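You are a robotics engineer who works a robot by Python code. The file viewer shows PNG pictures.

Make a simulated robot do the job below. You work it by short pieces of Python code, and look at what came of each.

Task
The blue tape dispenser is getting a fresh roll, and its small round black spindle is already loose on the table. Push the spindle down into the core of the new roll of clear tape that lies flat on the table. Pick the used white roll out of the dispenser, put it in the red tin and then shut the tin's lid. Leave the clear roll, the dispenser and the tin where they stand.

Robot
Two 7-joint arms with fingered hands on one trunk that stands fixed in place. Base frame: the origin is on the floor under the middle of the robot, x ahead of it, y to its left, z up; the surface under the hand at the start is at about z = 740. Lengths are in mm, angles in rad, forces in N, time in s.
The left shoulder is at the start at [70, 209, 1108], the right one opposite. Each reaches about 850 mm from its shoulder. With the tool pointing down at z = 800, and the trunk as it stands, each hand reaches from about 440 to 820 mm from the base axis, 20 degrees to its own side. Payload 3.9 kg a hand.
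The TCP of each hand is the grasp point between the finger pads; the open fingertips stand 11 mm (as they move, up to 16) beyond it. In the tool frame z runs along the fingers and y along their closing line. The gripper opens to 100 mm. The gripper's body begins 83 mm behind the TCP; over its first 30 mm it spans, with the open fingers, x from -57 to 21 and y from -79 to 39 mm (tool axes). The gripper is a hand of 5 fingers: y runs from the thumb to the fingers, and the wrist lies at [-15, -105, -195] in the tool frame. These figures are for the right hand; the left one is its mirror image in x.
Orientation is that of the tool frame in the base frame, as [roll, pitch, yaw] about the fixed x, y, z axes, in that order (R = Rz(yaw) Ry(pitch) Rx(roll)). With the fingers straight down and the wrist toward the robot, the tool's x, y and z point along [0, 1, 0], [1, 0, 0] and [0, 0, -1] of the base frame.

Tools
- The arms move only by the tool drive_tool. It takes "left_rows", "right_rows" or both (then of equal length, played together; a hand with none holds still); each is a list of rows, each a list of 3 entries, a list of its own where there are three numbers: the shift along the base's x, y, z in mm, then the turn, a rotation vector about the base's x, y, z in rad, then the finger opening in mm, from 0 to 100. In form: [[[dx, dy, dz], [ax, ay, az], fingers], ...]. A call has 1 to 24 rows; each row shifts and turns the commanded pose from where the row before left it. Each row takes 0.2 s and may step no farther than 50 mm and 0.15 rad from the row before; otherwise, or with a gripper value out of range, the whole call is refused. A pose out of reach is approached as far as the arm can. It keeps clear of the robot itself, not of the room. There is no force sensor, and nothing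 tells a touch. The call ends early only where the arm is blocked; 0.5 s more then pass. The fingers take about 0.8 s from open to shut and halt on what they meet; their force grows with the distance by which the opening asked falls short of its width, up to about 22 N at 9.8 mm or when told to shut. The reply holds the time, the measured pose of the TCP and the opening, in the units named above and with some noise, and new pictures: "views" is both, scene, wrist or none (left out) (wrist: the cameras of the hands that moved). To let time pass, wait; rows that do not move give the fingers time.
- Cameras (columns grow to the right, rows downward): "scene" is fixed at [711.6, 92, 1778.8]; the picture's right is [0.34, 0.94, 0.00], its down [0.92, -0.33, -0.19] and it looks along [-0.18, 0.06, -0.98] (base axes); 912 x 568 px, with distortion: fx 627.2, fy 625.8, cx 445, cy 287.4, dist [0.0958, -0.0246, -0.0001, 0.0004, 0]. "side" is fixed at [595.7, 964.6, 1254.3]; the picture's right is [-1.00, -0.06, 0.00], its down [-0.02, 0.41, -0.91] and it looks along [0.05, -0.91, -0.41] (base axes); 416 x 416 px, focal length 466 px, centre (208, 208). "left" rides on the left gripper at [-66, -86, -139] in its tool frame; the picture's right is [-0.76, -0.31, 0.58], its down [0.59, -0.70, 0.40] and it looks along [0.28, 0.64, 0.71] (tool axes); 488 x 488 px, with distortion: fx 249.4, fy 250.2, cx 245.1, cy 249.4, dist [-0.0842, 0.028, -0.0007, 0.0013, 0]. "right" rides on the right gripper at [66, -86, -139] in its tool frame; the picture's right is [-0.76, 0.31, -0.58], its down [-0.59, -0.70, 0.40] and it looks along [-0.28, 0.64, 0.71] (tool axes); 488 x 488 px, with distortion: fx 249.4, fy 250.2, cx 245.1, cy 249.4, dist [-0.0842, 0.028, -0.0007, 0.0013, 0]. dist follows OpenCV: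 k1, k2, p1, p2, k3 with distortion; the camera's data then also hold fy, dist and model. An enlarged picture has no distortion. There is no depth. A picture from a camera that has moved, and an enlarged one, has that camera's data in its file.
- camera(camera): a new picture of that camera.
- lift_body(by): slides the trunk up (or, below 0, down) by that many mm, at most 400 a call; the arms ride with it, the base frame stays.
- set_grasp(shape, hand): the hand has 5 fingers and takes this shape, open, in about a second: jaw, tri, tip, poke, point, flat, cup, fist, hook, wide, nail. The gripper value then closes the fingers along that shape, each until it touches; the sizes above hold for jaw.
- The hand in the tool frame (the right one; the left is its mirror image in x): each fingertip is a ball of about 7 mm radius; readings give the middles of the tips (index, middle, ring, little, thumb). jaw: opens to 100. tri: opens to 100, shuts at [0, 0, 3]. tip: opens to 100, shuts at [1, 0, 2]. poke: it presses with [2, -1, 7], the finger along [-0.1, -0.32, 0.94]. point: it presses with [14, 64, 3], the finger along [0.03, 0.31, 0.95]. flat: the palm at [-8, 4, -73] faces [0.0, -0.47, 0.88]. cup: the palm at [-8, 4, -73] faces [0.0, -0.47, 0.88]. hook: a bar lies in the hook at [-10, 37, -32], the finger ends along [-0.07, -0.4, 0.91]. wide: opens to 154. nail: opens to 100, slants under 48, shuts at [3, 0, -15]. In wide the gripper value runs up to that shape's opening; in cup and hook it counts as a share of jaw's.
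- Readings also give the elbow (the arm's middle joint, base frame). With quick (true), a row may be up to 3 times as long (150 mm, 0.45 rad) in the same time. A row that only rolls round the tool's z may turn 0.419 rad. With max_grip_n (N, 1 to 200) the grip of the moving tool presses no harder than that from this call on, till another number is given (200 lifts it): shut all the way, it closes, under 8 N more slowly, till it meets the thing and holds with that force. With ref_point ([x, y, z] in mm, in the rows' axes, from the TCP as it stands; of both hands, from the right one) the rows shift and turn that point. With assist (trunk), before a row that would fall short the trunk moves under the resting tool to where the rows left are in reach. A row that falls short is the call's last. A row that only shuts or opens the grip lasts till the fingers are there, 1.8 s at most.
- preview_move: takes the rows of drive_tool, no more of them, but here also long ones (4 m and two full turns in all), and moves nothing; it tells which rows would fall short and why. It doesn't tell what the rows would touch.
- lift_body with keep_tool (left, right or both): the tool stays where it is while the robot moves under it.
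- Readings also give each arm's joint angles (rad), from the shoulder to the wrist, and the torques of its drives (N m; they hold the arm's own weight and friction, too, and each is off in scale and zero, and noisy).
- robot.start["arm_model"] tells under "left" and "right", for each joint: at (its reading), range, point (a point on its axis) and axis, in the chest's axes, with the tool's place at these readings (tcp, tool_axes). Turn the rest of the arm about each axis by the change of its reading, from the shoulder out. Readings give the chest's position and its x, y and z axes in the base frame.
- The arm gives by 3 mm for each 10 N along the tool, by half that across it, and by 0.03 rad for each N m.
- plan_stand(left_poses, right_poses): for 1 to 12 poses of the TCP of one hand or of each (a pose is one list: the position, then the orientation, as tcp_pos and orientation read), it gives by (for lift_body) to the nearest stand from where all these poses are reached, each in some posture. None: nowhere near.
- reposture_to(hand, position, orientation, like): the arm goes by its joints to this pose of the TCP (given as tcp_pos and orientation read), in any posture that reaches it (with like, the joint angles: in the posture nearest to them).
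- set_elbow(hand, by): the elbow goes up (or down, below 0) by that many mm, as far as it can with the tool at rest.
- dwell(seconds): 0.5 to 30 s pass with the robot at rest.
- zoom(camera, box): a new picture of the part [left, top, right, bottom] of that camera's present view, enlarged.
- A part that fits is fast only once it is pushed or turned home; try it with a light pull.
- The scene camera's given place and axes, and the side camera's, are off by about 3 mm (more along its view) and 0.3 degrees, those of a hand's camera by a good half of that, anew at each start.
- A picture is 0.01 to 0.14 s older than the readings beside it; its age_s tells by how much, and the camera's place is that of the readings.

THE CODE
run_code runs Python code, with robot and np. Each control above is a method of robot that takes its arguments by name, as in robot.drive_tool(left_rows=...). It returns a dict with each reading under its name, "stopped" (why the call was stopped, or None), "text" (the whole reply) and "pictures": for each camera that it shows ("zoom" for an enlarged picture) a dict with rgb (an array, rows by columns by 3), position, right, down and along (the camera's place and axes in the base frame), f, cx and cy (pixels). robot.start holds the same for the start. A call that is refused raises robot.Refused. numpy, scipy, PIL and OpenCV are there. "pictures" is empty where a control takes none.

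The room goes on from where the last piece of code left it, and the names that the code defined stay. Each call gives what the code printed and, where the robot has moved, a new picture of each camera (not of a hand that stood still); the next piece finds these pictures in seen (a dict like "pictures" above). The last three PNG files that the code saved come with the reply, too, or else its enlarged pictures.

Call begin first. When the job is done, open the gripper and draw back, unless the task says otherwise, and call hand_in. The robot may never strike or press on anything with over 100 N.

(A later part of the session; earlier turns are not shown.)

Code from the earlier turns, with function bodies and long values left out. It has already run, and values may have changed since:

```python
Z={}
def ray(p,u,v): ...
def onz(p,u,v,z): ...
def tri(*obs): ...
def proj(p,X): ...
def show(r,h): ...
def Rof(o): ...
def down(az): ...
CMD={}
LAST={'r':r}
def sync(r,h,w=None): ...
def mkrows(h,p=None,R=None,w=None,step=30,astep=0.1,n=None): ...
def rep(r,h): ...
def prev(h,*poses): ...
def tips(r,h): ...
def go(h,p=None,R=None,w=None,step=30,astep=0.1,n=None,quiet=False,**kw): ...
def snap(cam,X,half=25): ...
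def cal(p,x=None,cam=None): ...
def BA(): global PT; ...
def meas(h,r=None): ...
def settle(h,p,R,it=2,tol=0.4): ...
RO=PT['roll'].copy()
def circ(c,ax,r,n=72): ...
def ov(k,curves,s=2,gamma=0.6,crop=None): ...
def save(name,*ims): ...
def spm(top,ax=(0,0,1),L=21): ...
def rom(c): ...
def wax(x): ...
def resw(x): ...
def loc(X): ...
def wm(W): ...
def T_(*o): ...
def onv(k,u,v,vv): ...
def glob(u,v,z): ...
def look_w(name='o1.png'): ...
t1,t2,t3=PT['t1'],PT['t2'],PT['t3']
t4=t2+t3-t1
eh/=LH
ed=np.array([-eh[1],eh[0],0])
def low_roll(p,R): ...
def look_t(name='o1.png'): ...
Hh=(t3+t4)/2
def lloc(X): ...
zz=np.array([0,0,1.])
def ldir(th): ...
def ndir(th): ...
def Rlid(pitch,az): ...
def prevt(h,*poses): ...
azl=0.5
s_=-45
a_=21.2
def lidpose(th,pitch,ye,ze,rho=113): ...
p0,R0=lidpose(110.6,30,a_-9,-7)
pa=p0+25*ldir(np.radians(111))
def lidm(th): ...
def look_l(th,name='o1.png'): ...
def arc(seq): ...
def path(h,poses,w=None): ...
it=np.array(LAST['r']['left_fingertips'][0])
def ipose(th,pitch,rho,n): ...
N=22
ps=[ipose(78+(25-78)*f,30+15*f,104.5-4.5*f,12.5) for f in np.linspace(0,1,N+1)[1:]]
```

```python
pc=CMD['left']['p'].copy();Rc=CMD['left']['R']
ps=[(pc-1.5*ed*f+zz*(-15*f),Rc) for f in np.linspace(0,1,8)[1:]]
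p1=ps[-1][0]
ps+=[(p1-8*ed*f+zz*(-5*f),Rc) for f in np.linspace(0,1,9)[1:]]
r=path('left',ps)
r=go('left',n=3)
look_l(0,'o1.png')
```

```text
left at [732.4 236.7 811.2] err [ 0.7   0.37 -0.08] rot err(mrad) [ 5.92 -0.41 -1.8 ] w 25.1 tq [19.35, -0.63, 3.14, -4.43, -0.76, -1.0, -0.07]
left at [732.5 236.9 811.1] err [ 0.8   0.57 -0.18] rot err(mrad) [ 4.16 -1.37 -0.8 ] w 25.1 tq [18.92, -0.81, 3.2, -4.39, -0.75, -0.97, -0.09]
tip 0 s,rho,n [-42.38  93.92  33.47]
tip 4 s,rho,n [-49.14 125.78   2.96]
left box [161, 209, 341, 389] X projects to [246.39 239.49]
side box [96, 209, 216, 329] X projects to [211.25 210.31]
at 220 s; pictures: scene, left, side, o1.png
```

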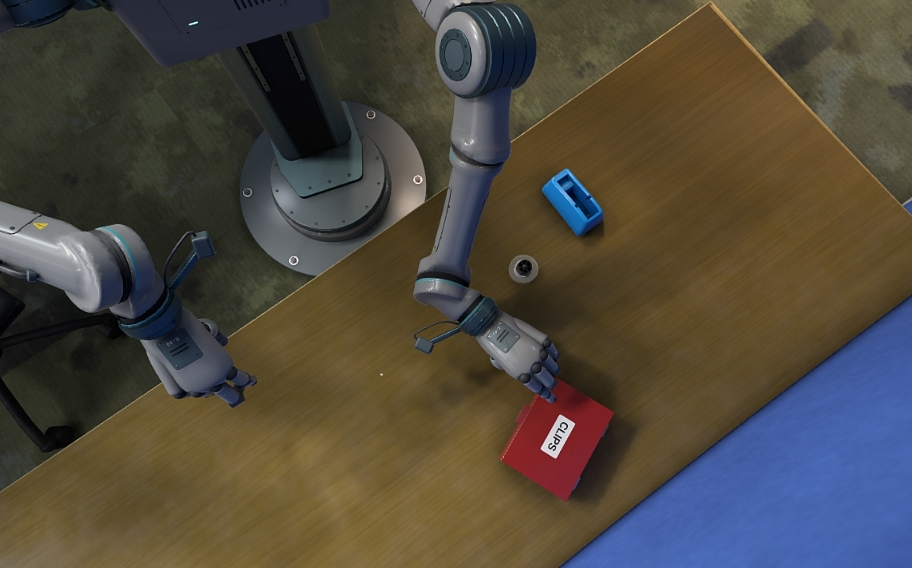

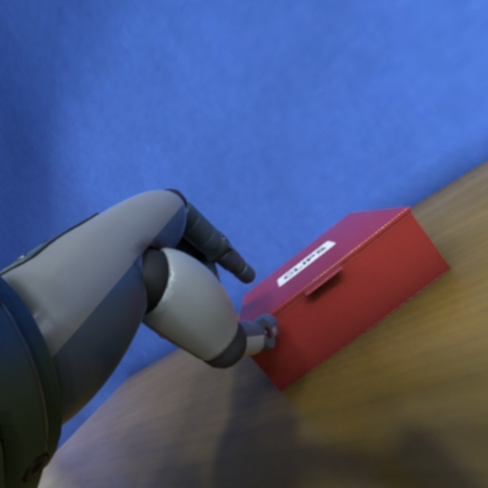

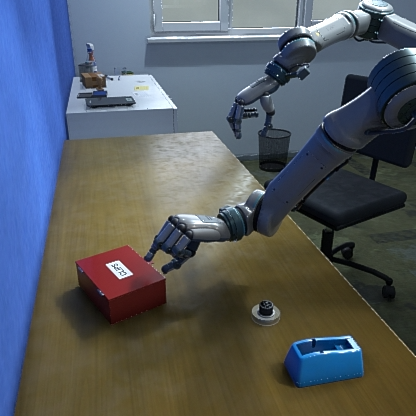

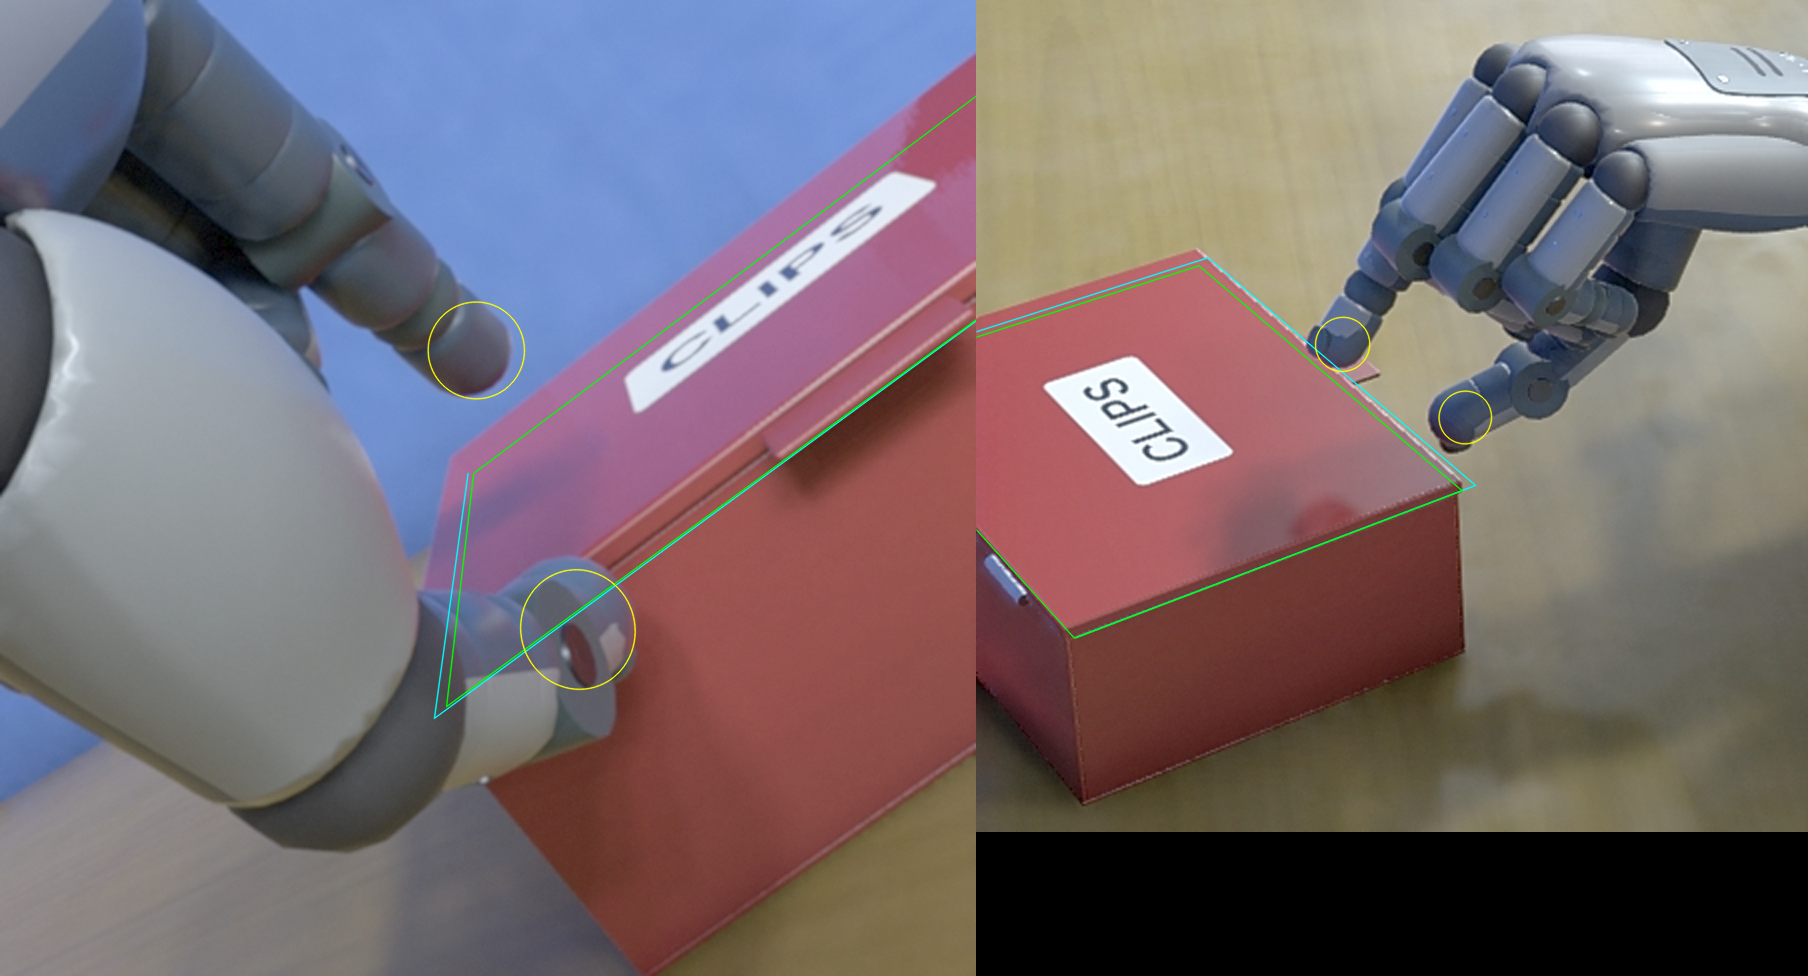

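```python
go('left',CMD['left']['p']+[0,0,-19],step=4)
for i in range(6):
    r=go('left',CMD['left']['p']+[0,0,-1.5],n=1);m,Rm=meas('left');print(tips(r,'left')[0])
    if m[2]-CMD['left']['p'][2]>2.0: break
look_l(0,'o1.png')
go('left',CMD['left']['p']+[0,0,30]-6*ed,step=6)
go('left',CMD['left']['p']+[0,0,70]-20*ed,w=60,step=20)
```

```text
left at [733.1 237.7 793.2] err [1.4  1.37 0.92] rot err(mrad) [ 4.16 -1.37 -0.8 ] w 25.1 tq [18.96, -1.41, 2.91, -4.51, -0.77, -0.99, -0.04]
left at [732.7 237.  790.2] err [ 1.    0.67 -0.58] rot err(mrad) [ 5.92 -0.41  0.2 ] w 25.1 tq [18.89, -1.42, 2.87, -4.66, -0.77, -1.06, -0.05]
[748.61 245.4  802.07]
left at [731.8 237.  788.8] err [ 0.1   0.67 -0.48] rot err(mrad) [ 5.92 -0.41  0.2 ] w 25.1 tq [18.49, -1.5, 2.88, -4.73, -0.75, -0.99, -0.05]
[747.71 245.4  800.67]
left at [731.3 237.4 788.3] err [-0.4   1.07  0.52] rot err(mrad) [ 4.16 -1.37 -0.8 ] w 25.1 tq [18.12, -1.43, 2.78, -4.47, -0.68, -0.91, -0.05]
[747.21 245.81 800.17]
left at [731.4 238.6 787.6] err [-0.3   2.27  1.32] rot err(mrad) [ 5.12 -3.13 -2.8 ] w 25.1 tq [17.49, -1.04, 2.31, -4.12, -0.44, -0.75, -0.08]
[747.62 247.13 799.86]
left at [731.3 237.8 786.3] err [-0.4   1.47  1.52] rot err(mrad) [ 5.12 -3.12 -0.8 ] w 32.8 tq [17.35, -1.27, 2.6, -3.62, -0.4, -0.57, -0.13]
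[747.98 246.5  800.47]
left at [732.1 236.4 785.2] err [0.4  0.07 1.92] rot err(mrad) [ 7.92 -6.15 -0.81] w 25.1 tq [15.27, -1.27, 2.26, -2.74, -0.19, -0.16, -0.12]
[748.46 245.15 797.96]
tip 0 s,rho,n [-42.23  93.98   8.46]
tip 4 s,rho,n [-48.23 125.45 -22.03]
left box [163, 209, 343, 389] X projects to [245.38 240.7 ]
side box [97, 221, 217, 341] X projects to [210.82 209.39]
left at [728.2 233.5 813.2] err [ 1.13  0.98 -0.08] rot err(mrad) [ 3.68 -0.49 -1.8 ] w 26.8 tq [18.68, -0.91, 3.1, -4.48, -0.77, -0.92, -0.09]
left at [711.4 220.5 882.6] err [-0.24  0.71 -0.68] rot err(mrad) [ 3.68 -0.49 -1.8 ] w 59.2 tq [17.64, -1.71, 3.96, -4.59, -0.84, -0.95, -0.09]
at 228 s; pictures: scene, left, side, o1.png
```

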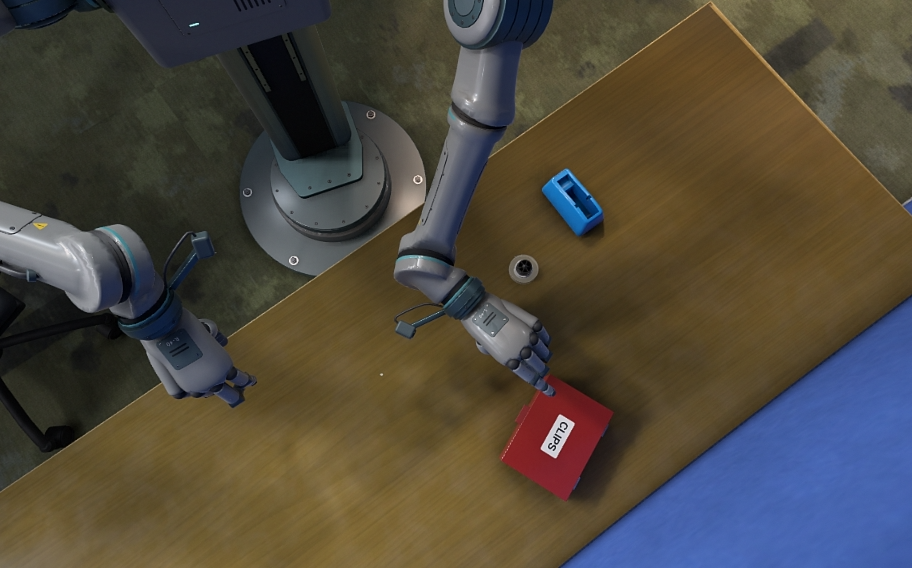

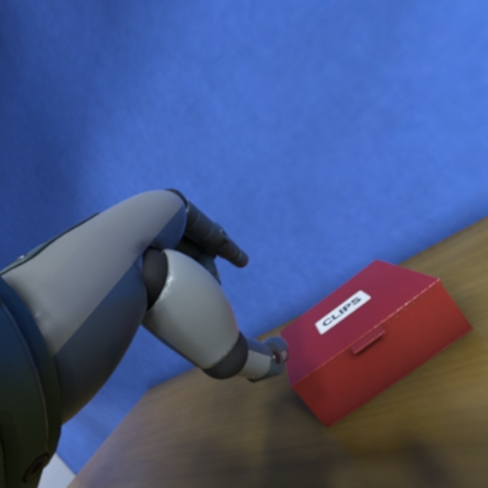

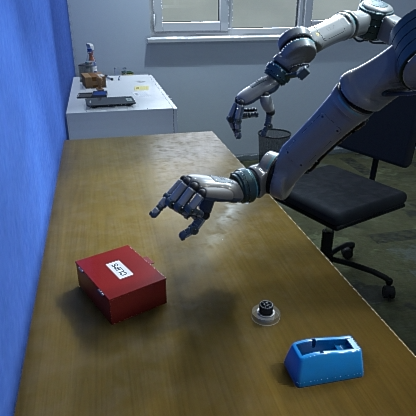

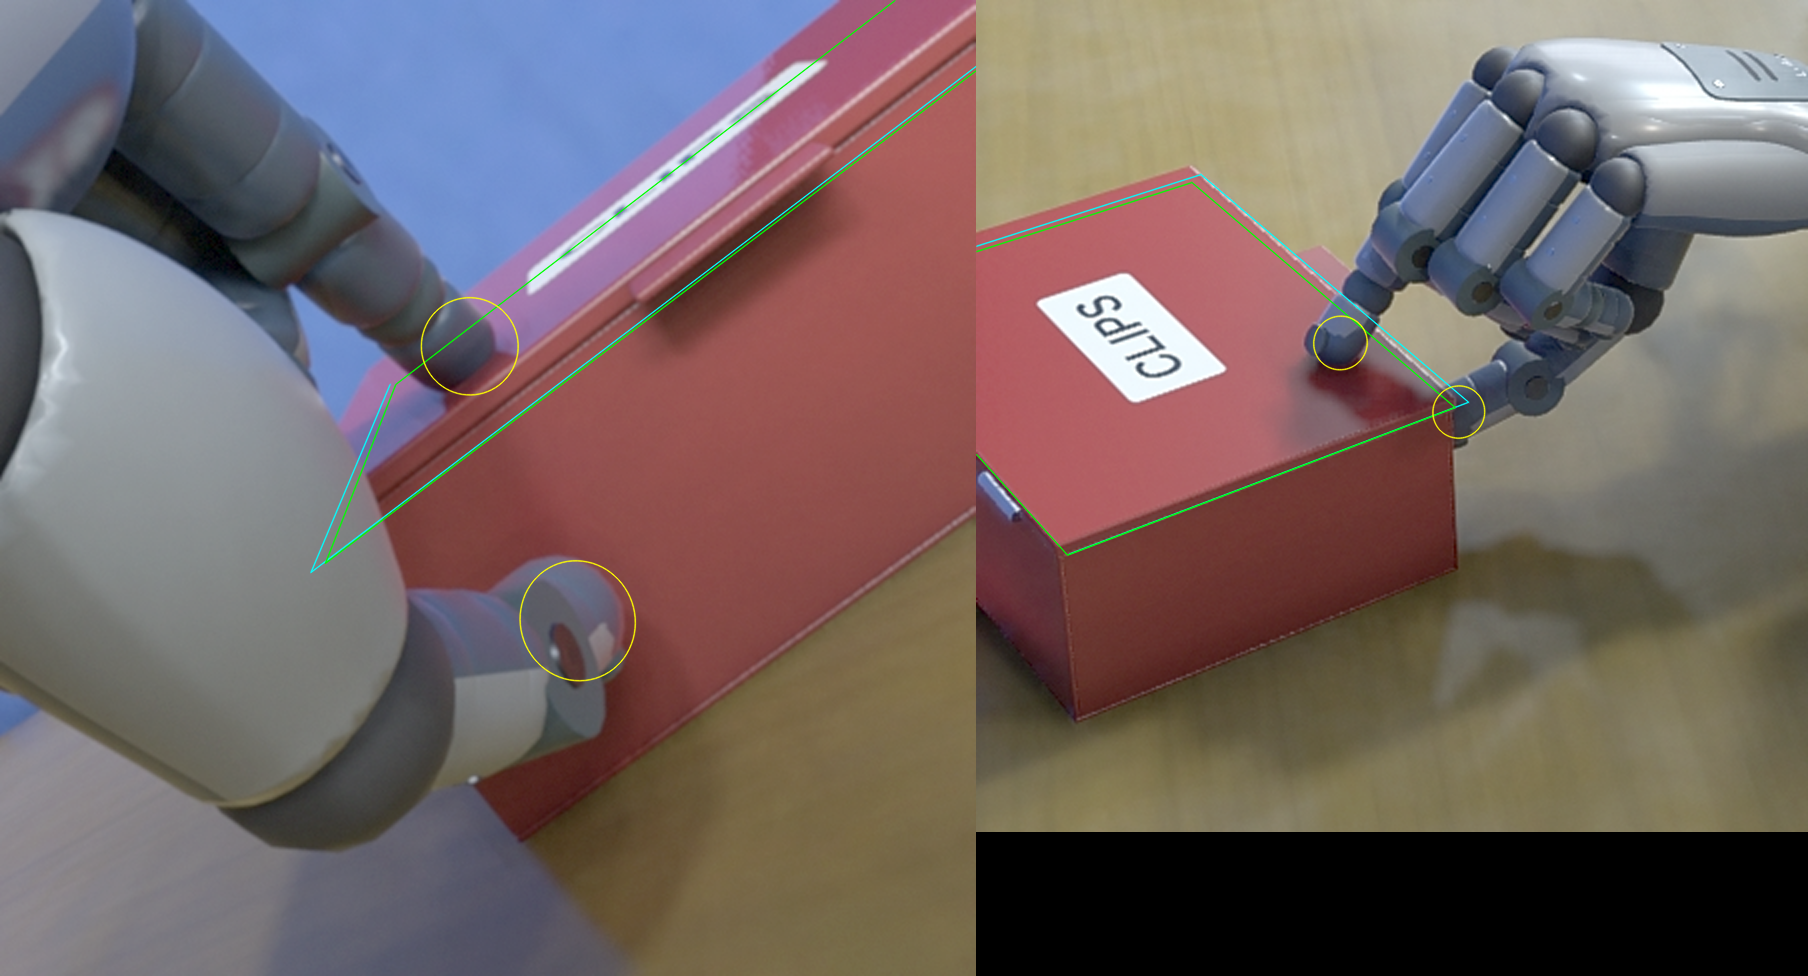

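```python
print(prevt('left',([660,330,980],Rlid(np.radians(35),0.3)),([540,520,1020],Rlid(np.radians(20),0.3))))
go('left',[660,330,980],Rlid(np.radians(35),0.3),w=100,step=25)
go('left',[540,520,1020],Rlid(np.radians(20),0.3),step=25)
go('right',[520,-200,1020],down(0.1),w=100,step=25)
robot.dwell(seconds=2)
Z['f1']=robot.zoom(camera='scene',box=[490,155,630,295])['pictures']['zoom'];Z['f1']['cam']='scene'
Z['f2']=snap('side',RO+[0,0,6],20)
Z['f3']=robot.zoom(camera='side',box=[65,225,180,335])['pictures']['zoom'];Z['f3']['cam']='side'
p0_=np.array([PT['A'],PT['B'],PT['D'],PT['C'],PT['A']])
save('o1.png',ov('f1',[(p0_,(255,255,0))]+rom(PT['roll']),s=1,gamma=0.8))
save('o2.png',ov('f2',[],gamma=0.8),ov('f3',[(np.array([t1,t2,t4,t3,t1]),(0,255,0))],gamma=0.8))
```

```text
every row is in reach
left at [660.1 329.7 979.6] err [ 0.1 -0.3 -0.4] rot err(mrad) [ 2.64 -5.18 -4.8 ] w 99.4 tq [13.31, -6.7, 5.22, -5.14, -0.62, -0.86, -0.08]
left at [ 541.3  522.4 1018.1] err [ 1.3  2.4 -1.9] rot err(mrad) [ 6.98 -5.73 -5.82] w 99.4 tq [7.17, -11.0, 8.13, 1.75, -0.56, 0.47, -0.05]
right at [ 519.4 -199.6 1019.6] err [-0.6  0.4 -0.4] rot err(mrad) [8.02 0.22 3.2 ] w 99.8 tq [10.65, -4.9, 7.39, -2.38, -0.54, -0.46, -0.05]
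side box [244, 289, 284, 329] X projects to [210.7  209.35]
at 236 s; pictures: scene, right, left, side, o1.png, o2.png
```

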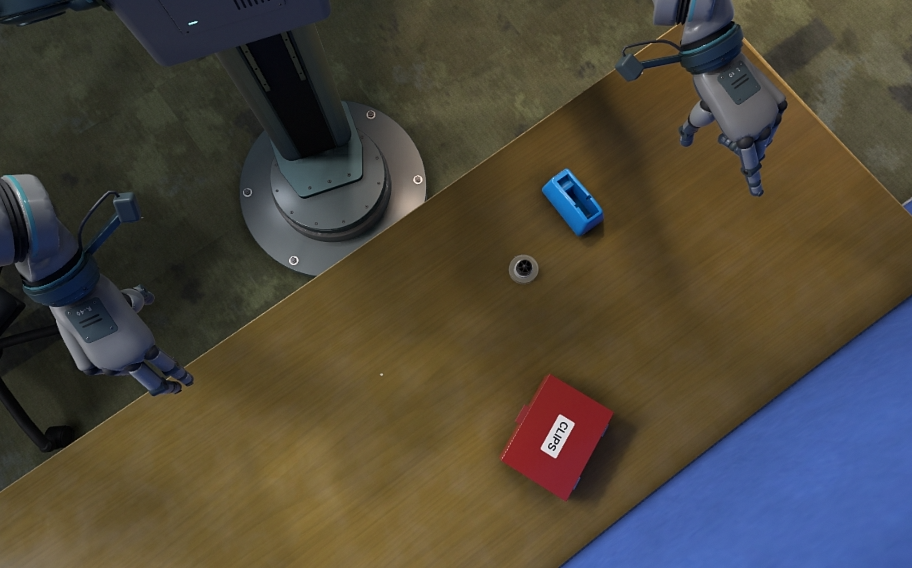

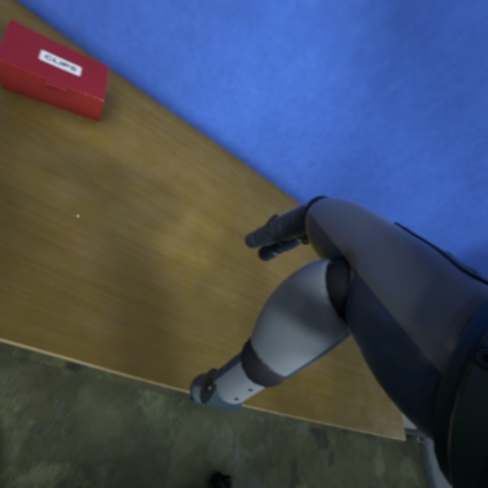

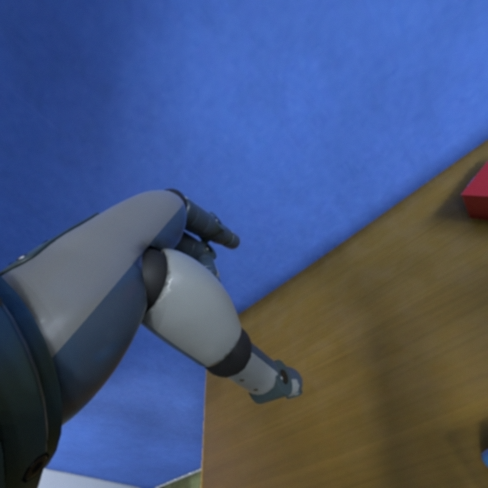

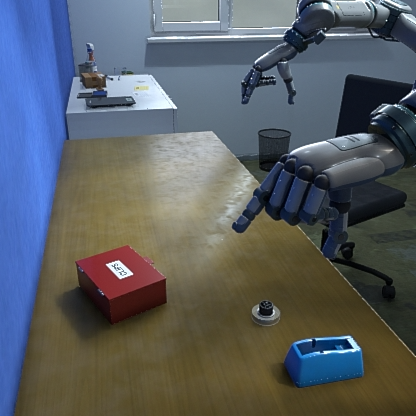

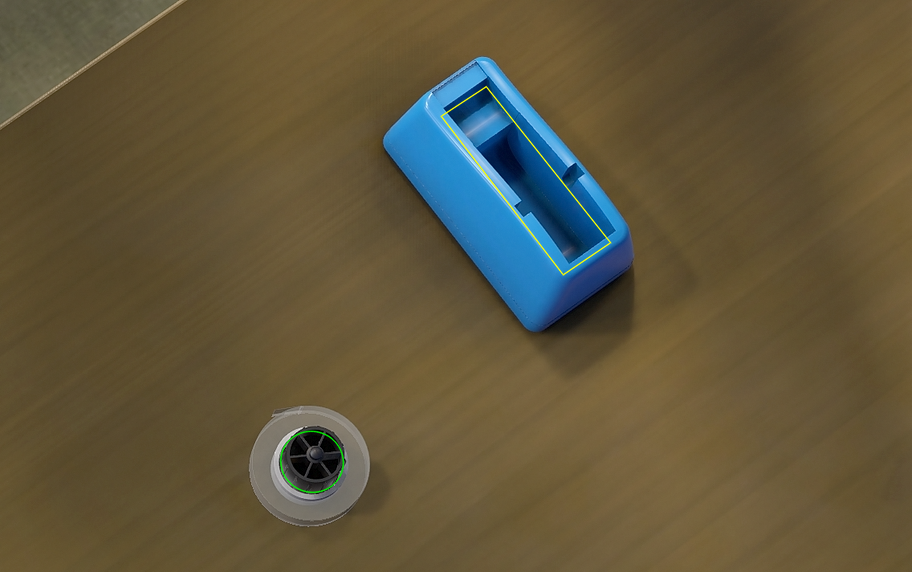

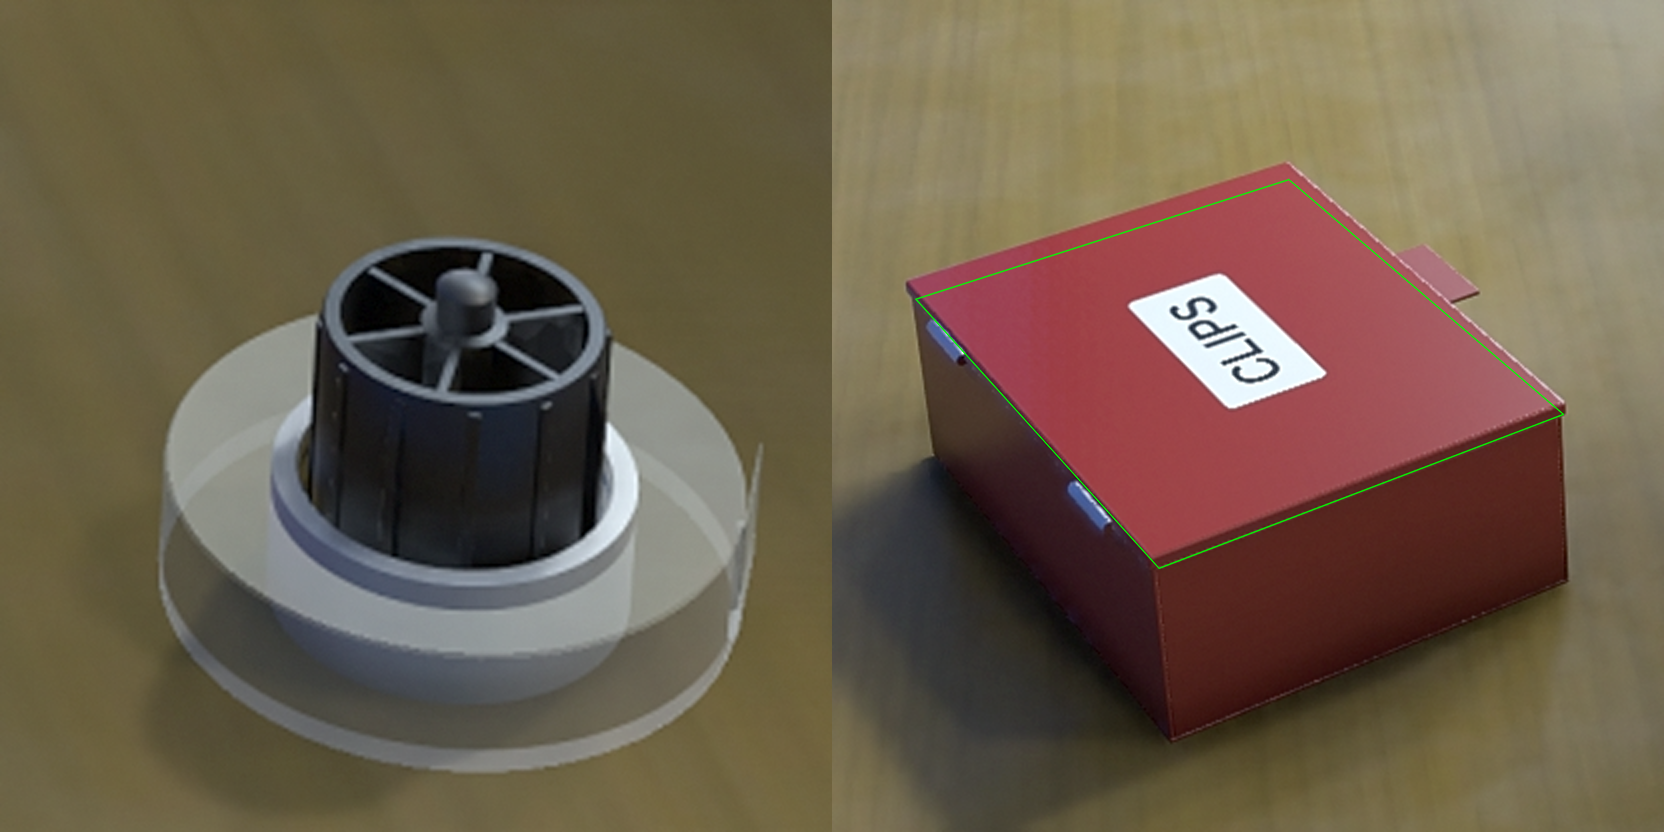

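Request:
hand_in()

```text
Handed in.
```

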